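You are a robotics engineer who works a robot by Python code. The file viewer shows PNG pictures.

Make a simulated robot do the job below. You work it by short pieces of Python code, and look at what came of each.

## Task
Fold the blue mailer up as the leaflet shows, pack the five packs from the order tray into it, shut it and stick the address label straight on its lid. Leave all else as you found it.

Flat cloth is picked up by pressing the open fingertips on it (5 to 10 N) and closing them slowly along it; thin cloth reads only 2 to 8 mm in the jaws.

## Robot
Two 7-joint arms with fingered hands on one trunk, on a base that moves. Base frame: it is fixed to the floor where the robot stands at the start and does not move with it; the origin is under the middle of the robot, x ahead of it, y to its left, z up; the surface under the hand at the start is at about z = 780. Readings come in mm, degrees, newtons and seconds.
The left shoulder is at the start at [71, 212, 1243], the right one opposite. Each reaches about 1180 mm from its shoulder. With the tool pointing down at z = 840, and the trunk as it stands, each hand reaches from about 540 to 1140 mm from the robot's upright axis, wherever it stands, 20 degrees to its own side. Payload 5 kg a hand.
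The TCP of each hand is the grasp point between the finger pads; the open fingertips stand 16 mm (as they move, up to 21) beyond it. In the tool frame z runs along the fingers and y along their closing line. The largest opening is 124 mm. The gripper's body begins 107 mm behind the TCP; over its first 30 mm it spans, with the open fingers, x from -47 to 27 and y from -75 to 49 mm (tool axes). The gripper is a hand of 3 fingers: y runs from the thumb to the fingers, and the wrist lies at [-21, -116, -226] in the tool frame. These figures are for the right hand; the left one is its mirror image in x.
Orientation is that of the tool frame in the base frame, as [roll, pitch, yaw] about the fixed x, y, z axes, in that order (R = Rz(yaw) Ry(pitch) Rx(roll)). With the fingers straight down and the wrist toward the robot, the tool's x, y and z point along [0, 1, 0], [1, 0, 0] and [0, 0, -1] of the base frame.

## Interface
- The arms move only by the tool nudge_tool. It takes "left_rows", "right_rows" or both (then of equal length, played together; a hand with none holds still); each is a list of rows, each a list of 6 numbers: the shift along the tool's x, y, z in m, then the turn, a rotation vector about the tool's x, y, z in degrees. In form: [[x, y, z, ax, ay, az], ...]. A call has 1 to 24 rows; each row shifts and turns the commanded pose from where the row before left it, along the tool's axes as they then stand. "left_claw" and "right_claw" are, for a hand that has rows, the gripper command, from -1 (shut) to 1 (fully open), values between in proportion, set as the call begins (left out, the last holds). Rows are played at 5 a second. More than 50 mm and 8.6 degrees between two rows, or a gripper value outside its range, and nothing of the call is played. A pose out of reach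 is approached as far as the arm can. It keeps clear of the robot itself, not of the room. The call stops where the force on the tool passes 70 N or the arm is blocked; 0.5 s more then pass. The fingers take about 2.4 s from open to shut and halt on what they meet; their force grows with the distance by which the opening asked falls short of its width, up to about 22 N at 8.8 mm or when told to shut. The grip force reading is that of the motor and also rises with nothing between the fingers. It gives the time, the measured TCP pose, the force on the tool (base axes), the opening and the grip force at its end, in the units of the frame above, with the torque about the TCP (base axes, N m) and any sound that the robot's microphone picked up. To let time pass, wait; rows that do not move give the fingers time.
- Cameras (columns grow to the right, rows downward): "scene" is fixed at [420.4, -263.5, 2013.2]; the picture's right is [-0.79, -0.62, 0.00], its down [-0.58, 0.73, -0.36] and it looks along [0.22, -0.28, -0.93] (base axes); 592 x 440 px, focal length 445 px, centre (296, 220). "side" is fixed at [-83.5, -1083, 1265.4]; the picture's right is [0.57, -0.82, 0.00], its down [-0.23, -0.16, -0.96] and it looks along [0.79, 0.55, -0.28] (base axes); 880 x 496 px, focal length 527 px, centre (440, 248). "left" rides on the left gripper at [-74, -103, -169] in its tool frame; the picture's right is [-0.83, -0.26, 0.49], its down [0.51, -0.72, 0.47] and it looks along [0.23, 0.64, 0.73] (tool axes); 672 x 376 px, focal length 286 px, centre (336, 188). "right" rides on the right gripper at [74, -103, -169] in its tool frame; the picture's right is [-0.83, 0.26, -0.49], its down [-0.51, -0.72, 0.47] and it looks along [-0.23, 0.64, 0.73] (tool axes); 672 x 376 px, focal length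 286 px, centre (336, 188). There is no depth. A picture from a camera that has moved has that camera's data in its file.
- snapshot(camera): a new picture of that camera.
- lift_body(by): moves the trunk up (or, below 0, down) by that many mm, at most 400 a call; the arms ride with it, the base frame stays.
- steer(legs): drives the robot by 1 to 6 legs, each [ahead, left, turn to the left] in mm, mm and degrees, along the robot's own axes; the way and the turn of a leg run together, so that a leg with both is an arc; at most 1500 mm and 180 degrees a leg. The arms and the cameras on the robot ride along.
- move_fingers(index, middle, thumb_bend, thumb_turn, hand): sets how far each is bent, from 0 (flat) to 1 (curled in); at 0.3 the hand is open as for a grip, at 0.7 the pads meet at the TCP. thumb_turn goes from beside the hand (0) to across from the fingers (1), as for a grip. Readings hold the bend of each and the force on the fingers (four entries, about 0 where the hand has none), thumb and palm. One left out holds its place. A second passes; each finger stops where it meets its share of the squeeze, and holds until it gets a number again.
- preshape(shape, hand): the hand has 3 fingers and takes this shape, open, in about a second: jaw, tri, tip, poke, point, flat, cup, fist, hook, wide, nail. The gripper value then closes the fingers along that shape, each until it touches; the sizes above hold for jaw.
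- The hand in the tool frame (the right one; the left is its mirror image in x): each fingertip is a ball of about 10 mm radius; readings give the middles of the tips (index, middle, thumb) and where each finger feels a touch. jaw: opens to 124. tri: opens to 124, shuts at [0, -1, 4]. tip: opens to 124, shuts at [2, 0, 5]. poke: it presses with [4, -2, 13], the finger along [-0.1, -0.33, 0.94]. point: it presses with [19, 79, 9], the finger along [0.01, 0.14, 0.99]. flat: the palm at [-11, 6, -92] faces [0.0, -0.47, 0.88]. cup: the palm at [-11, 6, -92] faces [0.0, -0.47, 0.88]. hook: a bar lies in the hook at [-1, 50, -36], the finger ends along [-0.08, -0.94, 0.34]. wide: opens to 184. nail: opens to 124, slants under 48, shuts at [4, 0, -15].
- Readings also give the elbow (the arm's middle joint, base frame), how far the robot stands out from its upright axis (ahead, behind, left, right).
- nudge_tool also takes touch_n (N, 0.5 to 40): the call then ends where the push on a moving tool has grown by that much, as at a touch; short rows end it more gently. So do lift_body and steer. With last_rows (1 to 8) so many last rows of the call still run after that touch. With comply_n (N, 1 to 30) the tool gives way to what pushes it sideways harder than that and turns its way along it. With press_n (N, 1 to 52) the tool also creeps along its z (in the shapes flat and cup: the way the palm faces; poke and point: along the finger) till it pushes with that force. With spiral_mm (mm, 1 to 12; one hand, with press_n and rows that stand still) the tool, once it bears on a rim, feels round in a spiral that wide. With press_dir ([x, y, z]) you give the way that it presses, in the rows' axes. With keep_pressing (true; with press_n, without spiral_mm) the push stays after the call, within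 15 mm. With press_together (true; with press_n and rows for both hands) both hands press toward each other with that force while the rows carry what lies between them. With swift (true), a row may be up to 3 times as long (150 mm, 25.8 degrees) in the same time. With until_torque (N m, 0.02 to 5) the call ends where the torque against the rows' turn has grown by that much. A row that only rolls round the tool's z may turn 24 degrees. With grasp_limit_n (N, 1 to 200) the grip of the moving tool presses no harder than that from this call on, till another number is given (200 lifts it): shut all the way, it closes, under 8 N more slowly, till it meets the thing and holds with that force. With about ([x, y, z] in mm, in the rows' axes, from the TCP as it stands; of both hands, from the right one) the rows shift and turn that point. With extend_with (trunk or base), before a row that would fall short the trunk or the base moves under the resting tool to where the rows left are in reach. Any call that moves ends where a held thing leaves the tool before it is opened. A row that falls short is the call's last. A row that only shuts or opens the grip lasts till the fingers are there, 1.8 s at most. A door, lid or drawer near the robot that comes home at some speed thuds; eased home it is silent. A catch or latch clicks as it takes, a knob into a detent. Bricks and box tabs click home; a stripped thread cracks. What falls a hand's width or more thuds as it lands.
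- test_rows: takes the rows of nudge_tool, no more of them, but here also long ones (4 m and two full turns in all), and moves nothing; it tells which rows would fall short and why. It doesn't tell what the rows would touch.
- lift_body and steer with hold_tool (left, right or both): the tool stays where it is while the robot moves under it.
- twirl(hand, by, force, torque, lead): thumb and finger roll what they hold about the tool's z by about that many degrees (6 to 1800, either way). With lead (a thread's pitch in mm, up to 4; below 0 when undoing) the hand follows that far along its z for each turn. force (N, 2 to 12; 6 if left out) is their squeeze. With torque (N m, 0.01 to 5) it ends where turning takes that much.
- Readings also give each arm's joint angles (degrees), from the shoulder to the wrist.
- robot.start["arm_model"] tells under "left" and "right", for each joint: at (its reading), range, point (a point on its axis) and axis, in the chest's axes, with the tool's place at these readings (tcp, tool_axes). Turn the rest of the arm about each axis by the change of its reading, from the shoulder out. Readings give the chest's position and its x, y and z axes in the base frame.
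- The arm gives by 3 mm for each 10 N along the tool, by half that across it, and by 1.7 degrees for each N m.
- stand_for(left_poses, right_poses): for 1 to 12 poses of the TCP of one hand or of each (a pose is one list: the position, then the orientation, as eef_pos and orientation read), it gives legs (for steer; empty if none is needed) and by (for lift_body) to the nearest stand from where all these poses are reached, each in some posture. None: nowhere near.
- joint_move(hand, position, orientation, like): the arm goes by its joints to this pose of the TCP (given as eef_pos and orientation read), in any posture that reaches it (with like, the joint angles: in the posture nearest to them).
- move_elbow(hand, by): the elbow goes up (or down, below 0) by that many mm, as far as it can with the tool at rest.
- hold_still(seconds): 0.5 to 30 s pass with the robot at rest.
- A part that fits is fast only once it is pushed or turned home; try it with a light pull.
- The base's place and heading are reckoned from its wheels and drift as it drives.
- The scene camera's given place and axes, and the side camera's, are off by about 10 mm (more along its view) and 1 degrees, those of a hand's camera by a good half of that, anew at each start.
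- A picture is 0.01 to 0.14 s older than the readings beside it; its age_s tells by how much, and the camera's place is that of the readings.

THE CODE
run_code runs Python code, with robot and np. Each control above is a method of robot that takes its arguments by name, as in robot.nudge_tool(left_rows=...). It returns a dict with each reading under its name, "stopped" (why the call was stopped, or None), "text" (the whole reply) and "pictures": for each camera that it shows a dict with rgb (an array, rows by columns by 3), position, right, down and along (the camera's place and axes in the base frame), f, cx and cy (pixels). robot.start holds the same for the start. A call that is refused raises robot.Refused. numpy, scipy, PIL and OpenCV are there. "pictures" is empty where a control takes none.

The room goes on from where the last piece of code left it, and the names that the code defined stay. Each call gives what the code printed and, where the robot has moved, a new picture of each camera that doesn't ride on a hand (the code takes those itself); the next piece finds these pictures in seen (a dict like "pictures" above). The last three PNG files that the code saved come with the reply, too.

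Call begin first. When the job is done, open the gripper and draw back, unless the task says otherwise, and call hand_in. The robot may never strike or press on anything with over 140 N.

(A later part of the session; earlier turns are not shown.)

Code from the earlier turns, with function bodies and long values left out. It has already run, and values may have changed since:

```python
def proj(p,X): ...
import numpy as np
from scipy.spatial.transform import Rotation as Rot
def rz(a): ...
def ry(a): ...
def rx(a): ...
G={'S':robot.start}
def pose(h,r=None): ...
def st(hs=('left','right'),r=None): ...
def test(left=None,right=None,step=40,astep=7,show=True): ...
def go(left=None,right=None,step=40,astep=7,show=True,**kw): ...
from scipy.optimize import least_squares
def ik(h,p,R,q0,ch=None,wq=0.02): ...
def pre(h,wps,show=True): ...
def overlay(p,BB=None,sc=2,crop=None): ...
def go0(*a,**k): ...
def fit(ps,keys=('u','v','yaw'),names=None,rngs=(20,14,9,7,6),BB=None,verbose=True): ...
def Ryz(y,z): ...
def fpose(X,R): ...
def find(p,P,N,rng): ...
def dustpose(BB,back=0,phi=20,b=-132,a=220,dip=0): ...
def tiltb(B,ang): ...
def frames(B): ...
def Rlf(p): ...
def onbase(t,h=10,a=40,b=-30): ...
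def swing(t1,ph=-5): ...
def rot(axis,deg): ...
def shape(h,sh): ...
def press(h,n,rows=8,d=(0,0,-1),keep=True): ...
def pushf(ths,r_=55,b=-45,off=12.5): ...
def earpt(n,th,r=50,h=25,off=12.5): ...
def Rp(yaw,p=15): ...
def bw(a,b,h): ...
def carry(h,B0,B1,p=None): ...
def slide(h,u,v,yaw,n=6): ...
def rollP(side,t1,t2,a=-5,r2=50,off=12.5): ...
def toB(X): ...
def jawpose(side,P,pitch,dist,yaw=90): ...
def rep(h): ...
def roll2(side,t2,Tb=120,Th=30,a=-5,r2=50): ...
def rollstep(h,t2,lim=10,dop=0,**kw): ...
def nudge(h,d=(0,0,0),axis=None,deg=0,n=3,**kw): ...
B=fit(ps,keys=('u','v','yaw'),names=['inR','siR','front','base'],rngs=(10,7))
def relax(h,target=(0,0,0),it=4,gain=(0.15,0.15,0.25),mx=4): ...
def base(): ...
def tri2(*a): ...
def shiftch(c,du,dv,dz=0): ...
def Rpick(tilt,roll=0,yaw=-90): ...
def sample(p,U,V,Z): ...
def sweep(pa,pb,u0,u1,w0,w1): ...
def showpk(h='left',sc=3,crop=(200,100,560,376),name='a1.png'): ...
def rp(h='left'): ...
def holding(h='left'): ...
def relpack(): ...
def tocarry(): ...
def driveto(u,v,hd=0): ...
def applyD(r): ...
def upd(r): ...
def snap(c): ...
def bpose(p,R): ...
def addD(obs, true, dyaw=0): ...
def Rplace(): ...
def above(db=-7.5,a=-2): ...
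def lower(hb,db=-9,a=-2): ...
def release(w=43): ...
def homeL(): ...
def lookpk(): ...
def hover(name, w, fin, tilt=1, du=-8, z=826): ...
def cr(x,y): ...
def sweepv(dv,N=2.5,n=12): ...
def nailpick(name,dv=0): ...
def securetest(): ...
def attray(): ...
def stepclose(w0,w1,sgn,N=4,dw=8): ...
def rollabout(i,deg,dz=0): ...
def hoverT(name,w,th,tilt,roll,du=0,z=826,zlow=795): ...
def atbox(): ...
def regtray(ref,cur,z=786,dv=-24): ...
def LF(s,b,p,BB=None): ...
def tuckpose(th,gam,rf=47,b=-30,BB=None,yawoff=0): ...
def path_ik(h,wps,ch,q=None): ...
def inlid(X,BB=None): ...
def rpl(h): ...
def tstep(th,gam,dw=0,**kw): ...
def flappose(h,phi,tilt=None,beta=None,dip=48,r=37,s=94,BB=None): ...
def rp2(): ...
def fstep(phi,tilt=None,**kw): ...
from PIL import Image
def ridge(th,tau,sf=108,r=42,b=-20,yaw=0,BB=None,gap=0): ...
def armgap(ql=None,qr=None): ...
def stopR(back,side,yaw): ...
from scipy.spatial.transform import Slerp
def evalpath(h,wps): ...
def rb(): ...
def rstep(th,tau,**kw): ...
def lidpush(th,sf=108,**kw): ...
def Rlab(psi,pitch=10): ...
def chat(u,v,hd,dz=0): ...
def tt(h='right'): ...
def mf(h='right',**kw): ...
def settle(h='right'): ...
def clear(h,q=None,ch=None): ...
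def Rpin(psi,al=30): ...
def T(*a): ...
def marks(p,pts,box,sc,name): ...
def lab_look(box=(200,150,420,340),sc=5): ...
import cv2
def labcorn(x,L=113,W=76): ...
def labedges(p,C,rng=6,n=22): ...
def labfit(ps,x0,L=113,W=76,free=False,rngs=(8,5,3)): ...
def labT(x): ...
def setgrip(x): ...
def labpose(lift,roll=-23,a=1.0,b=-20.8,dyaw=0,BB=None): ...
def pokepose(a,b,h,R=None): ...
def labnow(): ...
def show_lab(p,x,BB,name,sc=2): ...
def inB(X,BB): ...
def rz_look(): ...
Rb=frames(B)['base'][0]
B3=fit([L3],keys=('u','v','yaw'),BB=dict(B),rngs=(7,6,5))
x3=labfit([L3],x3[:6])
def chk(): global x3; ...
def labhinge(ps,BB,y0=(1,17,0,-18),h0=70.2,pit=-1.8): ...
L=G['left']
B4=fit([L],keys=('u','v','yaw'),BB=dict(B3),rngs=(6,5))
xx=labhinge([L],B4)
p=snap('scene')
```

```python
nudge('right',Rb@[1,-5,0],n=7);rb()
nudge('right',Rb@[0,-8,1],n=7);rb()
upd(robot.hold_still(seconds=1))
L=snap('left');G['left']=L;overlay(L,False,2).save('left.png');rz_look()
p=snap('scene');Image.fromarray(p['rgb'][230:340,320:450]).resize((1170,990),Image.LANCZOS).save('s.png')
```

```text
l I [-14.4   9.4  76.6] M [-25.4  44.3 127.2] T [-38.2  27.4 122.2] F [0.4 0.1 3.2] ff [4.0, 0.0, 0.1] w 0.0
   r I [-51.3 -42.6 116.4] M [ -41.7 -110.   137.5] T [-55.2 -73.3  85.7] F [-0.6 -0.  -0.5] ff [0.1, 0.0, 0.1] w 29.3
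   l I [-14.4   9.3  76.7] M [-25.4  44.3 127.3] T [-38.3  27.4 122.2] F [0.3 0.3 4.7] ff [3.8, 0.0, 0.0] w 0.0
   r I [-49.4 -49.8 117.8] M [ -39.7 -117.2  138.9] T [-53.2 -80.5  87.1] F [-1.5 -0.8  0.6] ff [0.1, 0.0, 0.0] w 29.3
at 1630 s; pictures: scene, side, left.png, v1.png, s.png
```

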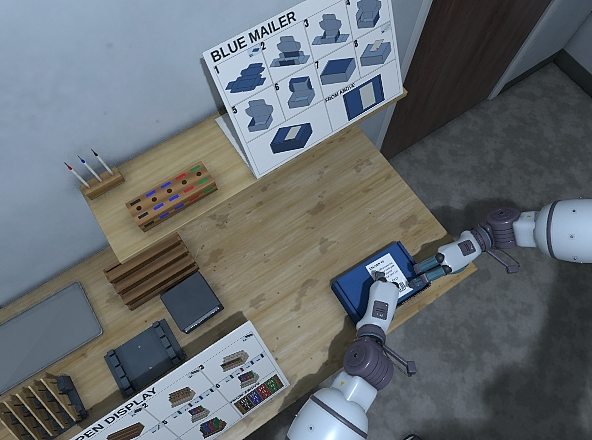

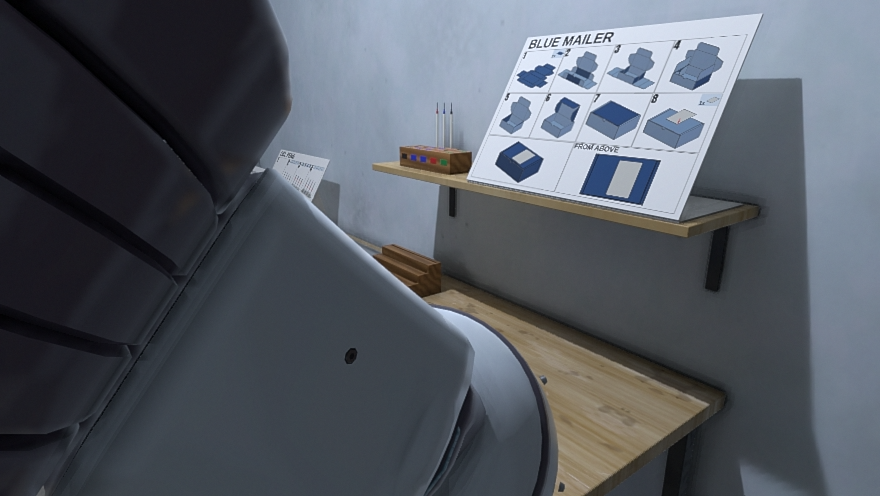

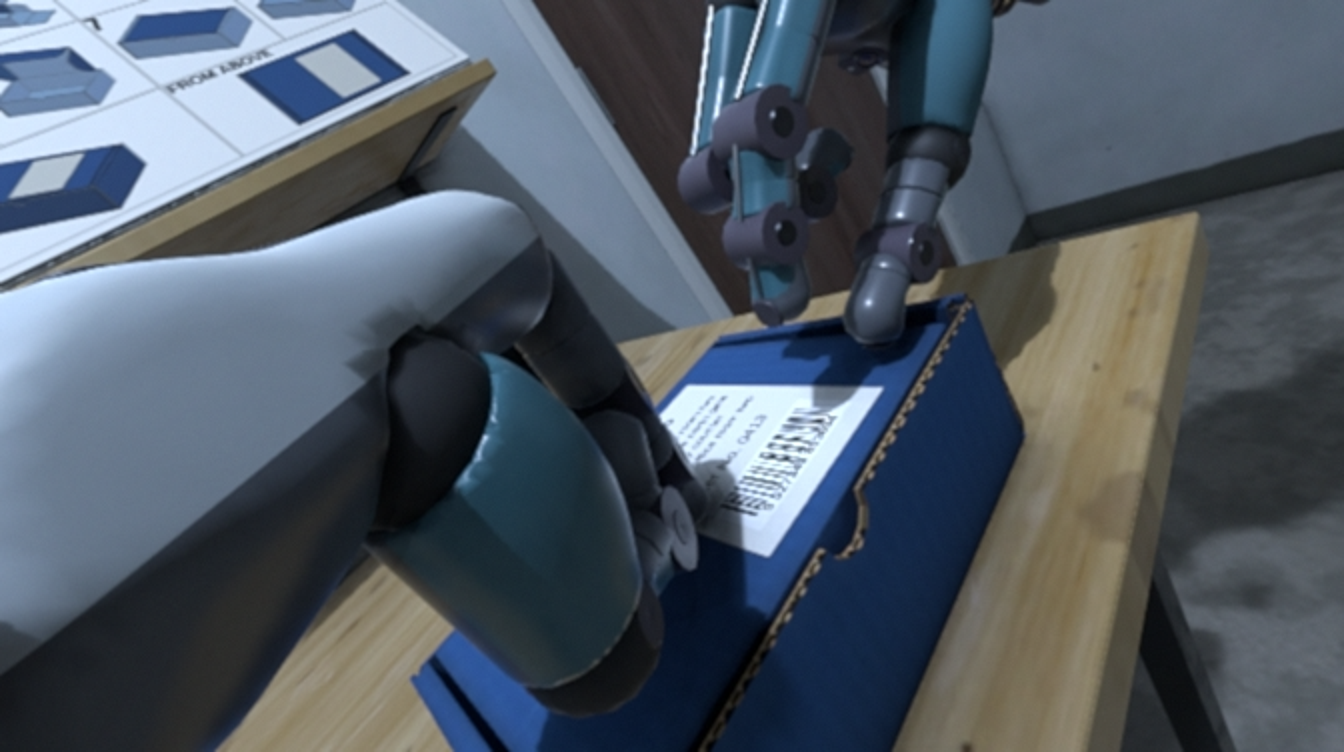

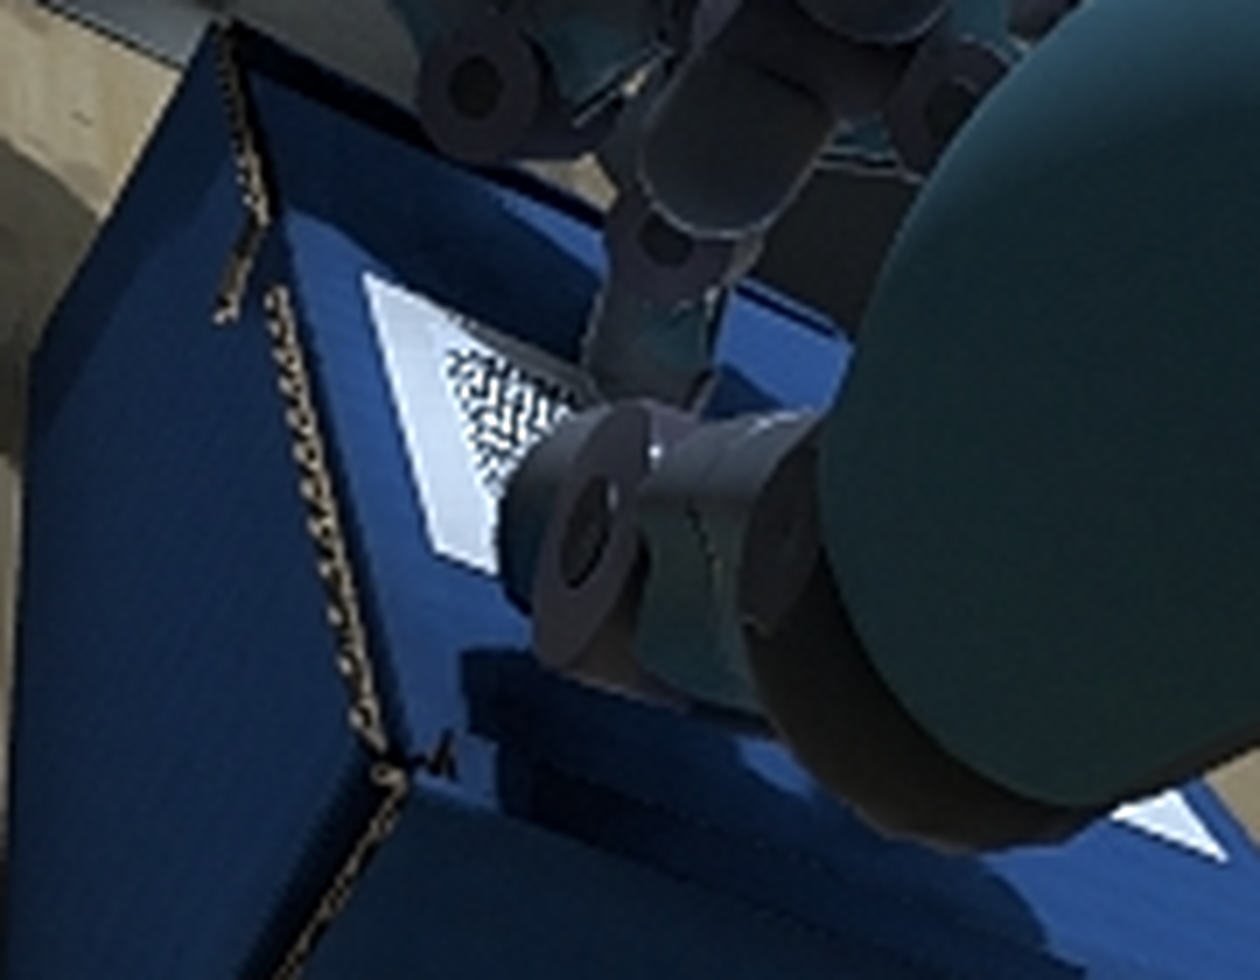

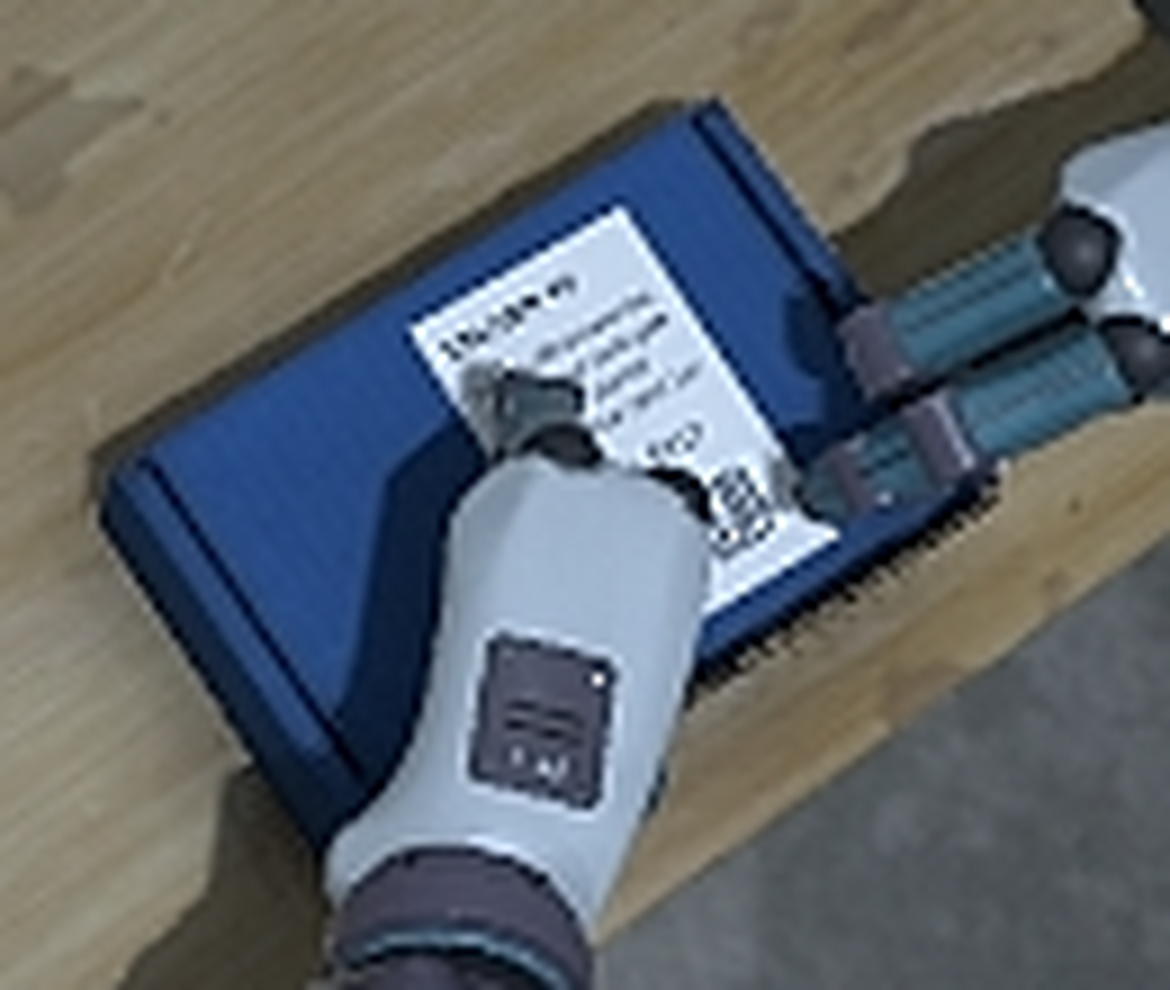

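```python
p,R=pose('left');go(left=[(p+[0,0,12],R)],step=2,show=False)
pr,Rr=pose('right');go(right=[(pr+Rb@[0,-60,50],Rr)],step=8,show=False)
go(left=[pokepose(40,20,150),pokepose(95,10,190,frames(B)['base'][0]@Rpin(-70,100))],step=12,astep=4,show=False);print(clear('left'),armgap())
L=snap('left');G['L5']=L;overlay(L,False,2).save('left.png')
B5=fit([L],keys=('u','v','yaw'),BB=dict(B3),rngs=(8,6,5))
xx=labhinge([L],B5,y0=(0,14,-1.5,0));x5=labfit([L],xx);print(inB(labcorn(x5),B5));show_lab(L,x5,B5,'fit.png')
p=snap('scene');Image.fromarray(p['rgb'][230:340,320:450]).resize((1170,990),Image.LANCZOS).save('s.png')
```

```text
>> left hand out of reach, approached as far as the arm can: row 23 (row 23: joint 2, 6 at its end (1 is at the shoulder); short by 3.0 mm and 4.0 degrees)
  off target left 2.4 4.2
{'pen': 309, 'shelf': 101, 'leaf': 109, 'table': 276, 'gel': 1024, 'up': 635, 'div': 713, 'wall': 309, 'box': 200, 'disp': 437} (145, (np.int64(14), np.int64(18)))
fit {'u': 571.5, 'v': -472.1, 'yaw': -2.2} [21] 0.11
hinge fit a,b_left,yaw,roll [ 0.5 13.3 -3.6  1.4] [[0, 0, 9, 0]] 0.04
lab [ 568.7 -496.6  851.2    1.6   -1.8   -5.8  113.    76. ] [[0, 0, 5, 0]] 0.0
[[ 56.8   9.8  72.1]
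 [ 52.2 -66.   69.9]
 [-60.5 -59.1  66.3]
 [-55.9  16.8  68.5]]
at 1645 s; pictures: scene, side, left.png, fit.png, s.png
```

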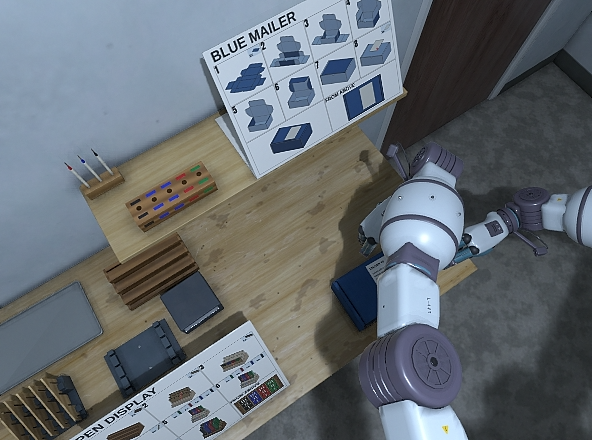

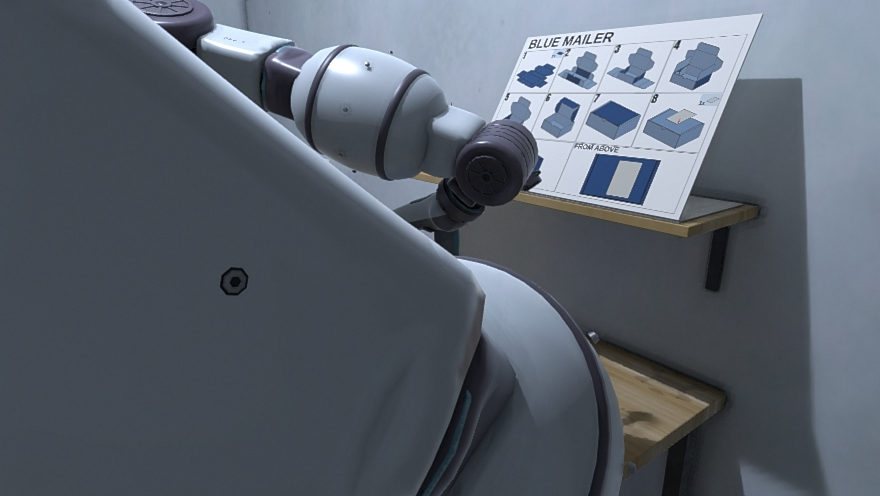

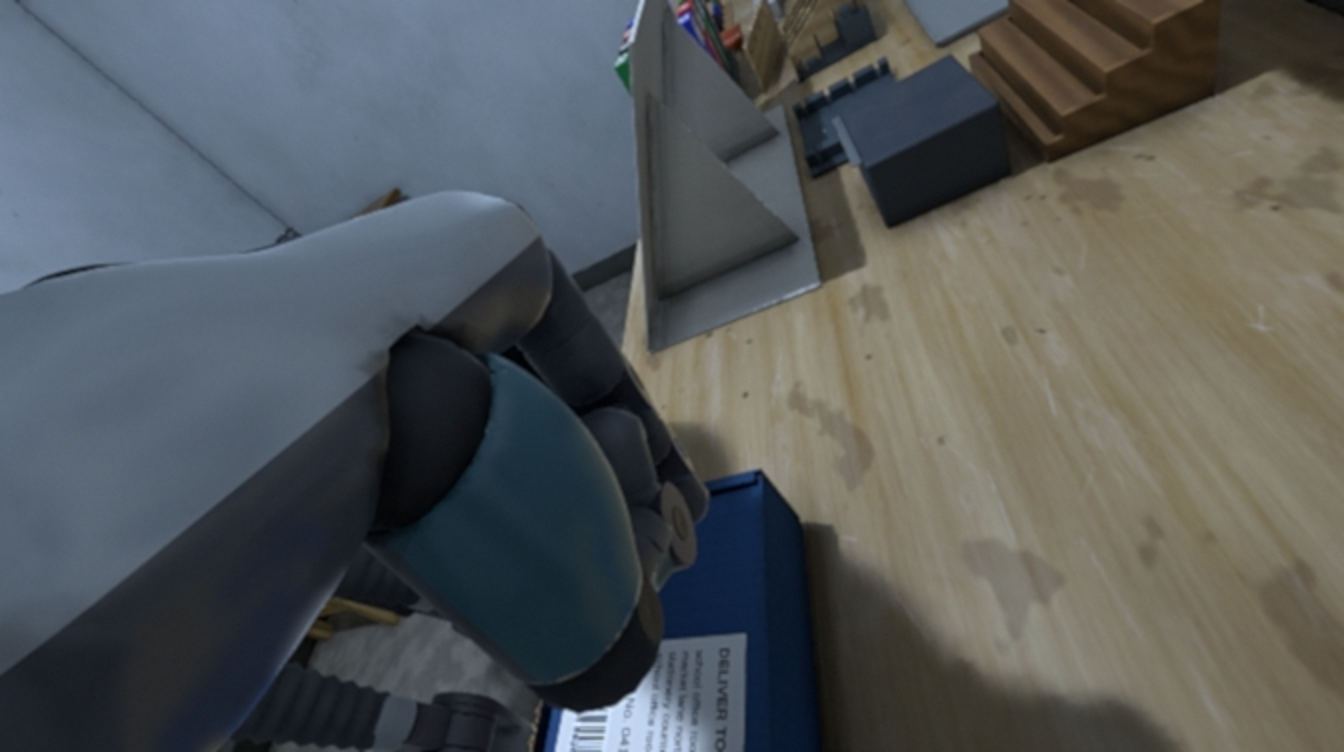

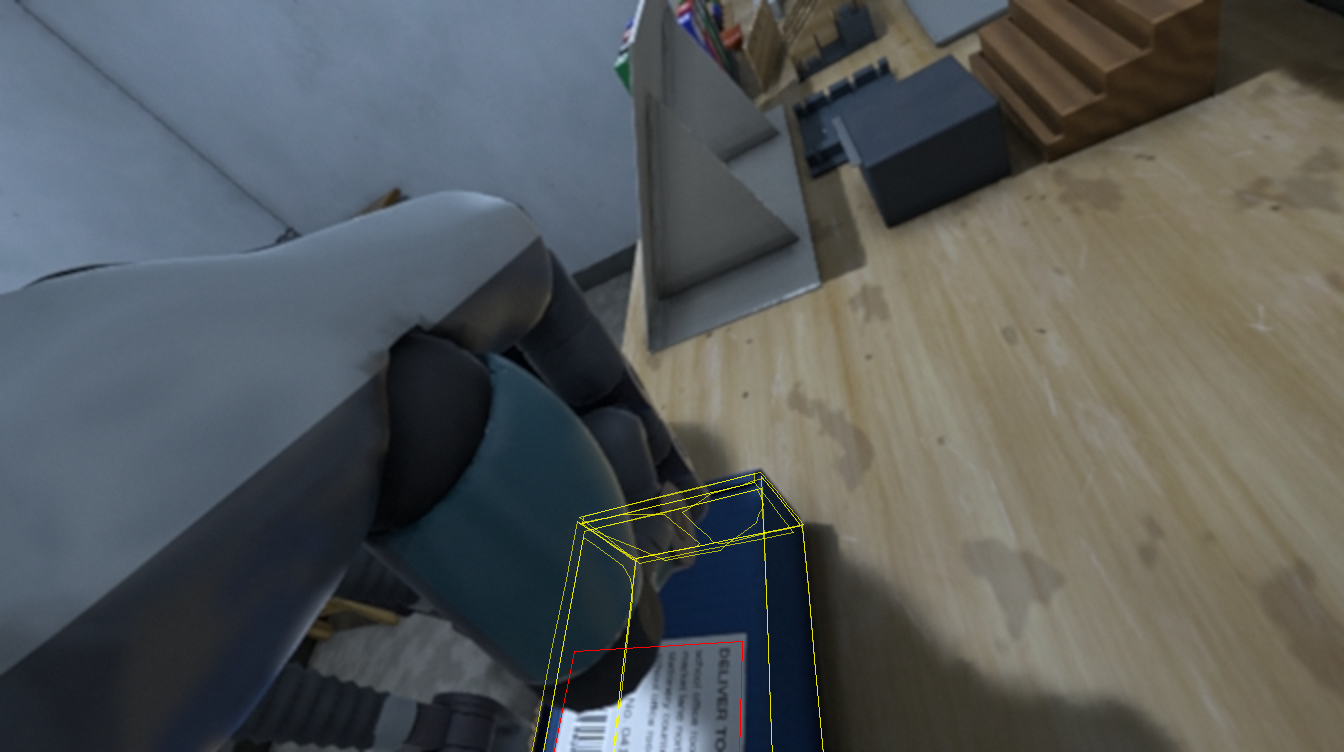

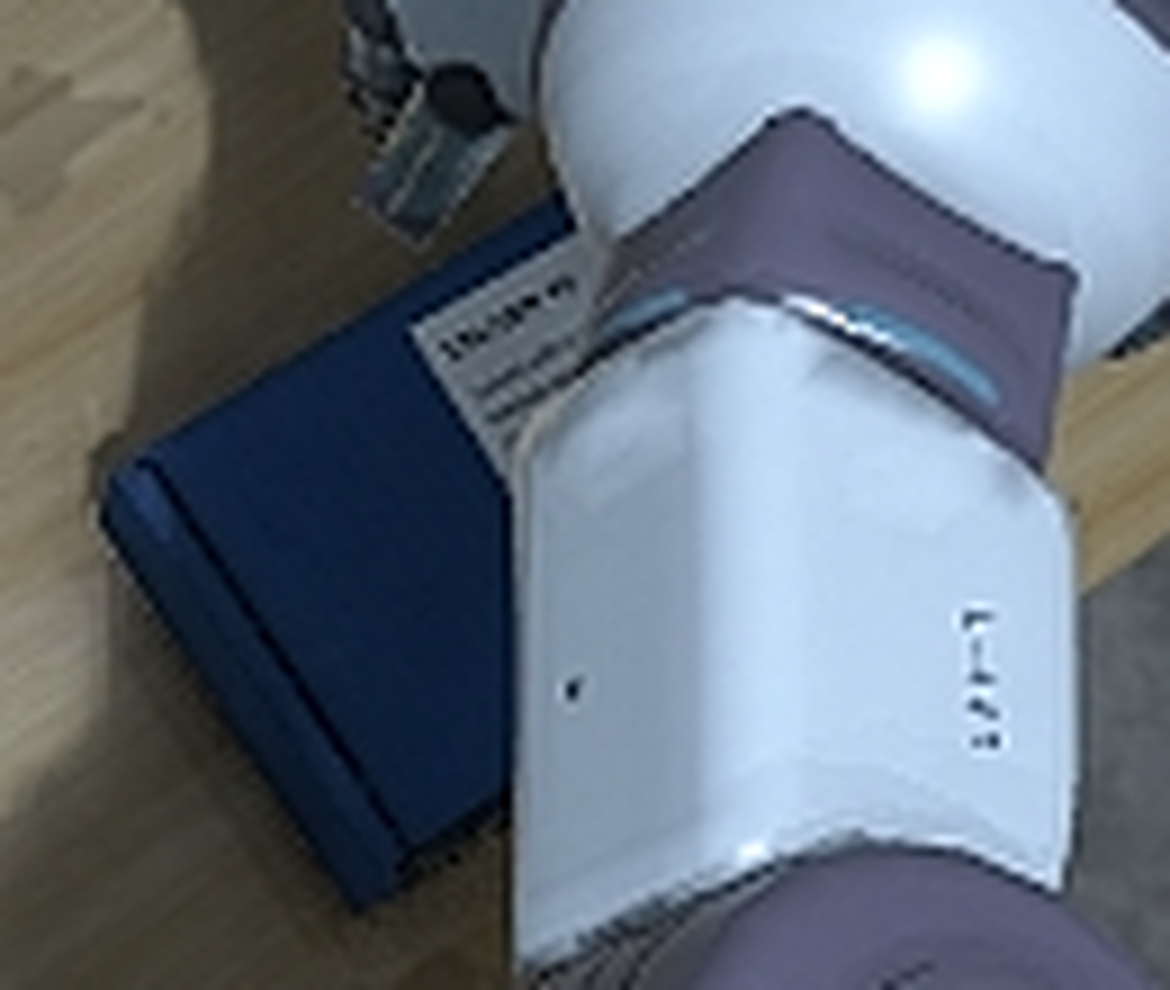

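```python
st('left')
w=[pokepose(45,20,165)]
m,e=pre('left',w);g=evalpath('left',w);print(g)
assert e<1 and min(m.values())>30 and g[0]>30
go(left=w,step=12,astep=5,show=False);st('left');print(clear('left'),armgap())
w=[pokepose(80,25,175,frames(B)['base'][0]@Rpin(-60,84))]
m,e=pre('left',w);assert e<1 and min(m.values())>30
go(left=w,step=12,astep=4,show=False)
L=snap('left');G['L5']=L;overlay(L,False,2).save('left.png')
B5=fit([L],keys=('u','v','yaw'),BB=dict(B3),rngs=(8,6,5))
xx=labhinge([L],B5,y0=(0,15,-1.5,0));x5=labfit([L],xx);print(inB(labcorn(x5),B5));show_lab(L,x5,B5,'fit.png')
p=snap('scene');Image.fromarray(p['rgb'][230:340,320:450]).resize((1170,990),Image.LANCZOS).save('s.png')
```

```text
L p [ 660.4 -464.1  983.8] y [-0.23, 0.96, 0.18] z [-0.02, 0.18, -0.98] F [-0.  -0.2  0. ] w 0.0 g 0.1 ff [0.0, 0.1, 0.0, 0.1, 0.0, 0.0] elb [ 410. -282. 1312.] q [100, -23, -118, 38, 92, -116, 159]
pre left {'pen': 159, 'shelf': 129, 'leaf': 137, 'table': 241, 'gel': 863, 'up': 485, 'div': 553, 'wall': 337, 'box': 165, 'disp': 348} ikerr 3.8 q [ 119.    9. -144.  107.  -25.  -40.  144.]
(80, 159, np.float64(3.8), array([ 119.,    9., -144.,  107.,  -25.,  -40.,  144.]))
Traceback (most recent call last):
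  File "code226", line 4, in <module>
    assert e<1 and min(m.values())>30 and g[0]>30
           ^^^^^^^^^^^^^^^^^^^^^^^^^^^^^^^^^^^^^^
AssertionError
at 1645 s; pictures: none, as the robot has not moved
```

```python
pr,Rr=pose('right');w=[(pr+Rb@[-30,-70,40],Rr)];m,e=pre('right',w)
if e<1: go(right=w,step=12,show=False)
st('right')
p0,R0=pose('left');p1,R1=pokepose(45,20,175);Sb=Slerp([0,1],Rot.from_matrix([R0,R1]))
print(np.degrees(Rot.from_matrix(R1@R0.T).as_rotvec()).round())
test(left=[(p1,R1)])
for t in(0.25,0.5,0.75,1):
    go(left=[(p0+(p1-p0)*t,Sb(t).as_matrix())],step=12,astep=5,show=False);c=clear('left');print(G['S']['left_joint angles'],min(c.values()),armgap())
    if min(c.values())<60 or armgap()[0]<50: break
```

```text
pre right {'pen': 549, 'shelf': 355, 'leaf': 369, 'table': 196, 'gel': 1317, 'up': 983, 'div': 1014, 'wall': 548, 'box': 174, 'disp': 652} ikerr 0.0 q [  85.   82. -109.   93.    7.   64.   52.]
R p [ 485.7 -668.9  974.2] y [0.14, 0.67, 0.73] z [0.14, 0.71, -0.69] F [-0.2 -1.3  0.1] w 29.3 g 0.0 ff [0.1, 0.0, 0.0, 0.0, 0.0, 0.0] elb [ 110. -973. 1312.] q [83, 82, -108, 93, 6, 64, 52]
[  13.  -21. -149.]
every row is in reach
left fingertips at the last pose, as now bent (base frame): [[434.0, -648.0, 967.0], [437.0, -611.0, 1018.0], [418.0, -622.0, 1012.0]]
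[96.1, -9.6, -105.0, 73.0, 55.4, -115.0, 146.5] 195 (107, (np.int64(14), np.int64(18)))
  off target left 3.3 0.1
[94.8, 2.2, -107.4, 96.2, 29.8, -101.9, 127.9] 184 (128, (np.int64(16), np.int64(18)))
[102.0, 13.4, -117.7, 109.4, 12.0, -72.6, 116.4] 183 (207, (np.int64(16), np.int64(18)))
[105.2, 22.7, -123.3, 108.2, -10.5, -33.3, 109.3] 163 (291, (np.int64(18), np.int64(18)))
at 1656 s; pictures: scene, side
```

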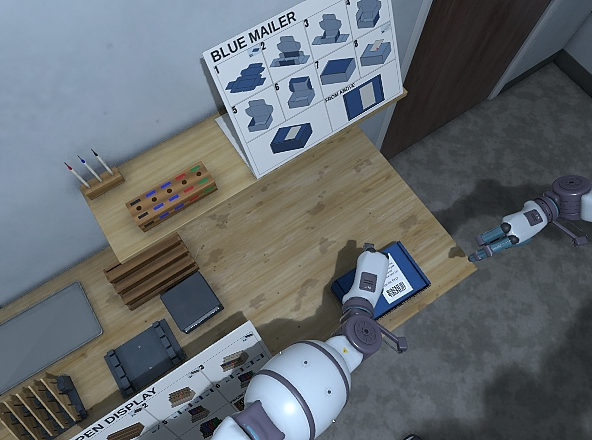

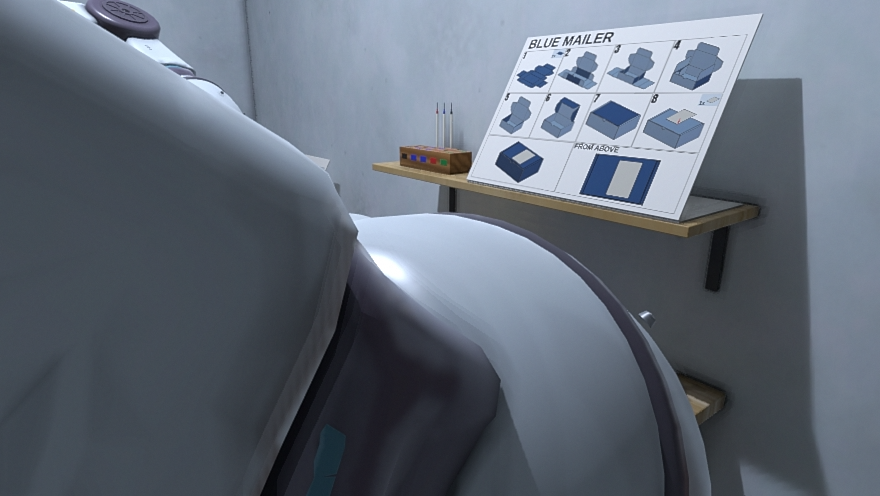

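```python
w=[pokepose(85,35,185,frames(B)['base'][0]@Rpin(-60,84))]
m,e=pre('left',w);assert e<1 and min(m.values())>30
go(left=w,step=12,astep=4,show=False)
L=snap('left');G['L5']=L;overlay(L,False,2).save('left.png')
B5=fit([L],keys=('u','v','yaw'),BB=dict(B3),rngs=(8,6,5))
xx=labhinge([L],B5,y0=(0,15,-1.5,0));x5=labfit([L],xx);print(inB(labcorn(x5),B5));show_lab(L,x5,B5,'fit.png')
# rectify onto the lid plane
def lidview(p,BB,s=5):
    A,Bb=np.meshgrid(np.arange(85,-90,-1/s),np.arange(120,-120,-1/s),indexing='ij');Rb_,t=frames(BB)['base']
    X=np.stack([A,Bb,70.2+A*0.027],-1).reshape(-1,3)@Rb_.T+t;uv=proj(p,X).reshape(*A.shape,2)-.5
    return cv2.remap(p['rgb'],uv[...,0].astype('f4'),uv[...,1].astype('f4'),cv2.INTER_CUBIC)
Image.fromarray(lidview(L,B5)).save('s.png')
```

```text
pre left {'pen': 149, 'shelf': 190, 'leaf': 199, 'table': 262, 'gel': 810, 'up': 459, 'div': 527, 'wall': 400, 'box': 186, 'disp': 352} ikerr 0.0 q [ 124.    5. -142.   91.    5.    2.  113.]
  off target left 3.7 0.3
fit {'u': 562.5, 'v': -471.2, 'yaw': -2.8} [55] 0.12
hinge fit a,b_left,yaw,roll [ 7.5 14.6 -2.1 -0.6] [[40, 40, 40, 40]] 0.15
lab [ 567.3 -494.5  853.7    0.1   -2.2   -4.9  113.    76. ] [[22, 22, 22, 22]] 0.03
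[[ 63.8  13.   73.9]
 [ 61.1 -63.   73.7]
 [-51.8 -59.   69.5]
 [-49.1  17.   69.6]]
at 1658 s; pictures: scene, side, left.png, fit.png, s.png
```

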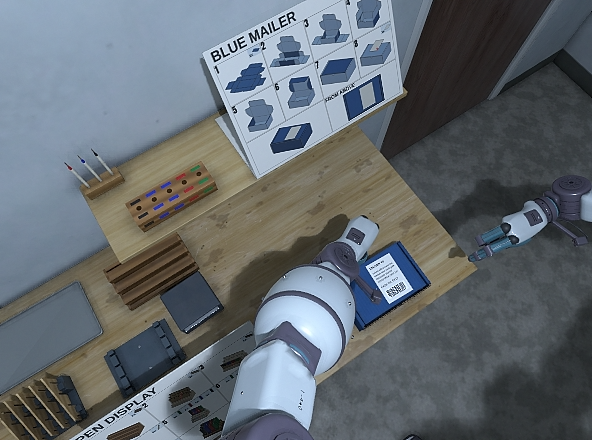

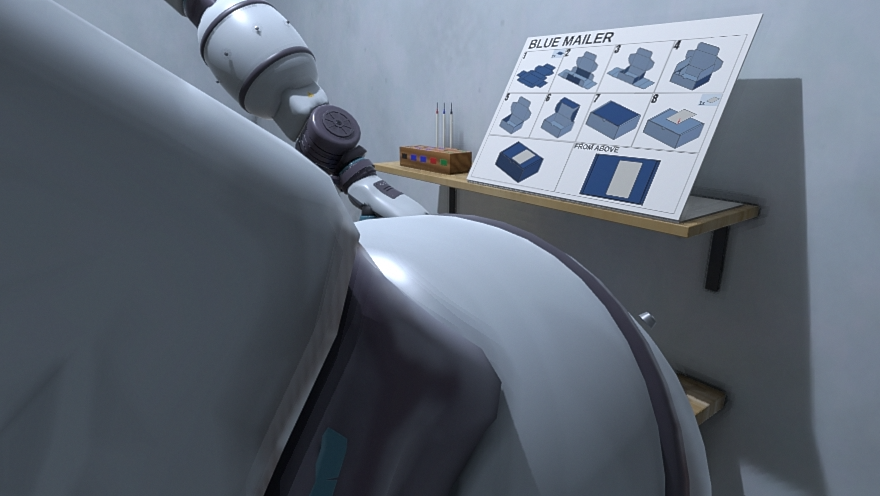

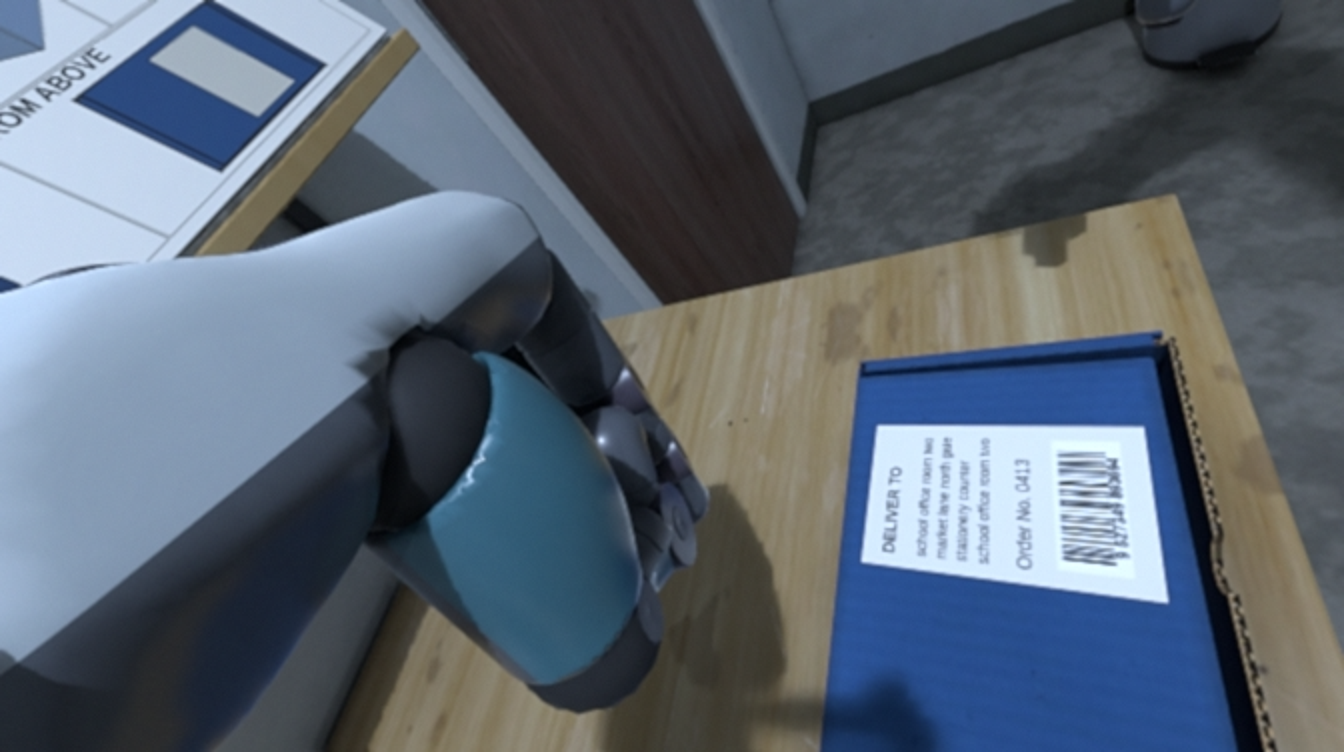

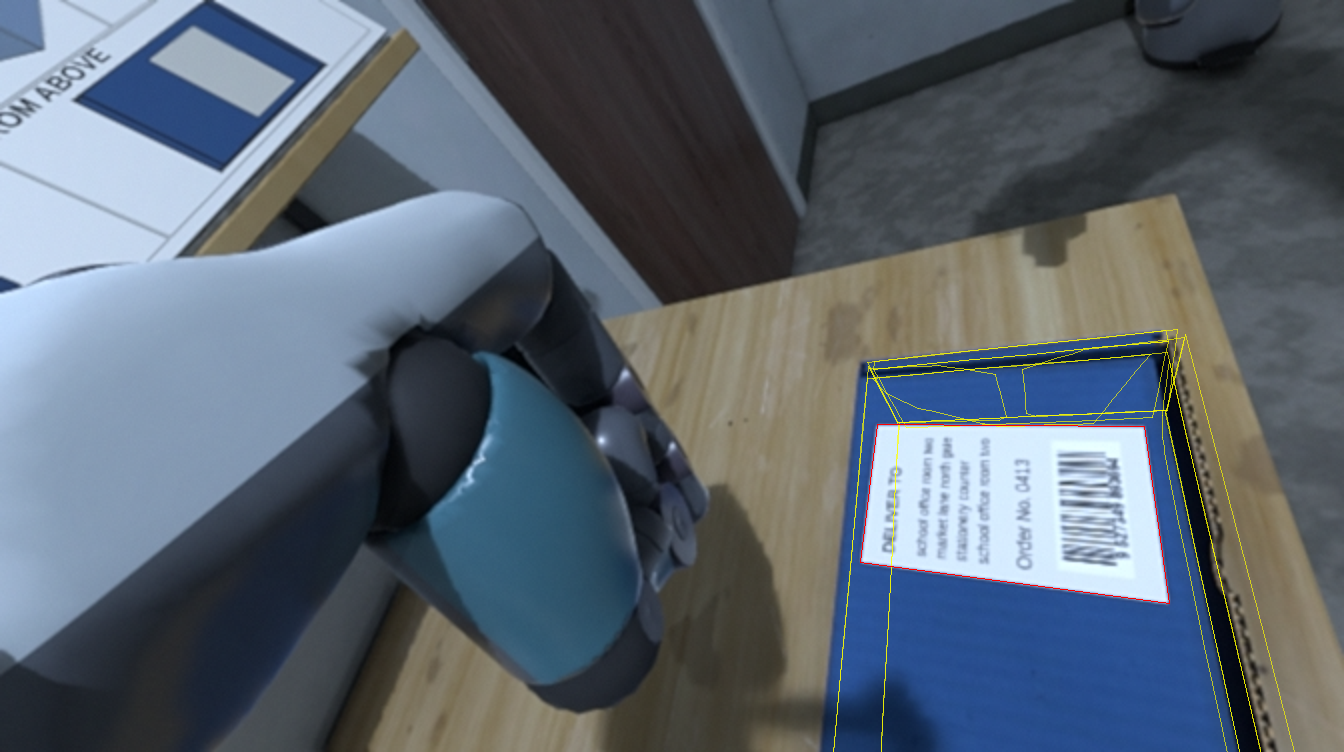

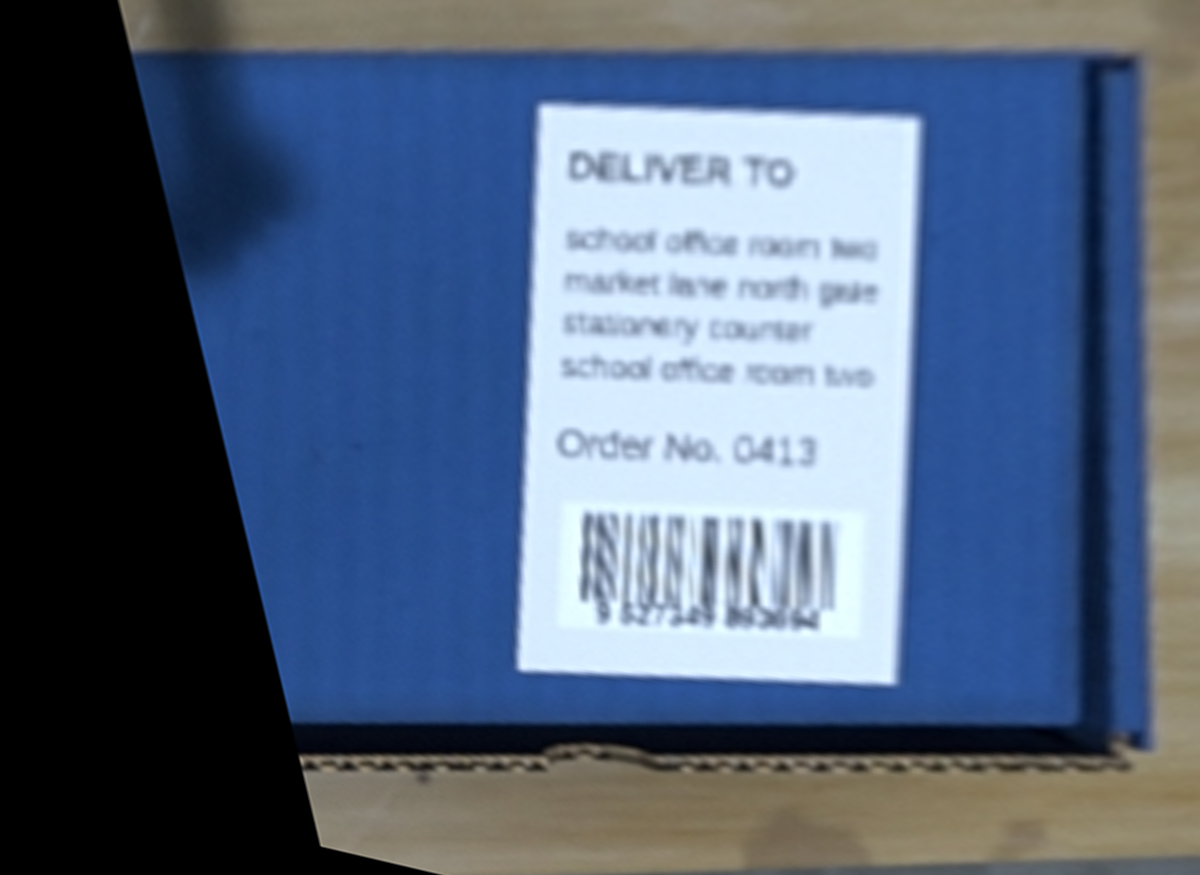

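```python
shape('right','poke');tt()
Rb=frames(B)['base'][0];RR_=Rb@Rpin(85,70);NR=np.array([7.7,5.9,15.2])
def nailR(a,b,h): return (bw(a,b,h)-RR_@NR,RR_)
w=[nailR(30,-110,130),nailR(45,-75,85)]
m,e=pre('right',w);assert e<1 and min(m.values())>20
q=ik('right',*w[-1],np.array(G['S']['right_joint angles']))[0];print(armgap(None,q))
go(right=w,step=10,astep=4,show=False)
p,R=pose('right');go(right=[(p+[0,0,-20],R)],step=1,show=False,touch_n=1.5)
press('right',2.5,rows=5);rb();print(G['S'].get('right_touch'))
t=G['S'].get('right_touch')
if t and t[0]: p,R=pose('right');print('contact',toB(p+R@np.array(t[0])))
L=snap('left');overlay(L,False,2).save('left.png');x6=labfit([L],x5[:6])
Image.fromarray(lidview(L,B5)).save('s.png')
```

```text
I [ 2.8 11.5  6.3] M [-12.8  -4.5 -57.1] T [ 51.   44.4 -36.5] d 72.4 tilt -128.0 roll -42.0 [0.63, 0.93, 0.0, 0.11] [0.0, 0.2, 0.0, 0.1, 0.0, 0.0] 0.1 poke
pre right {'pen': 431, 'shelf': 206, 'leaf': 219, 'table': 167, 'gel': 1178, 'up': 877, 'div': 891, 'wall': 415, 'box': 92, 'disp': 506} ikerr 0.0 q [  93.   60. -114.   85.  -18.   44.   75.]
(134, (np.int64(18), np.int64(18)))
   >> stopped in row 17 (right hand): the force on the tool changed by as much as was asked; the commanded pose now lies on the row's line, as far along as the tool got
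STOPPED: stopped in row 17 (right hand): the force on the tool changed by as much as was asked; the commanded pose now lies on the row's line, as far along as the tool got
R p [ 619.4 -556.9  865. ] y [0.12, 0.93, 0.35] z [0.04, 0.35, -0.94] F [-0.   0.9  4.2] w 0.1 g 0.0 ff [4.1, 0.0, 0.0, 0.1, 0.1, 0.0] elb [ 283. -891. 1285.] q [92, 59, -114, 83, -16, 44, 73]
   l I [ 85.9  32.7 193.9] M [ 94.9  51.2 252.4] T [ 76.5  40.  246.4] F [-0.2  0.8  0.1] ff [0.0, 0.0, 0.1] w 0.0
   r I [ 49.6 -79.7  81.5] M [  63.8 -110.2  135.9] T [  3. -52. 135.] F [0.8 2.6 5.1] ff [4.6, 0.0, 0.1] w 0.1
[[7.1, 7.1, 14.7], None, None]
contact [ 46.8 -72.6  72.7]
lab [ 568.1 -494.9  853.8    0.2   -2.4   -4.7  113.    76. ] [[22, 16, 22, 22]] 0.04
at 1671 s; pictures: scene, side, left.png, s.png
```

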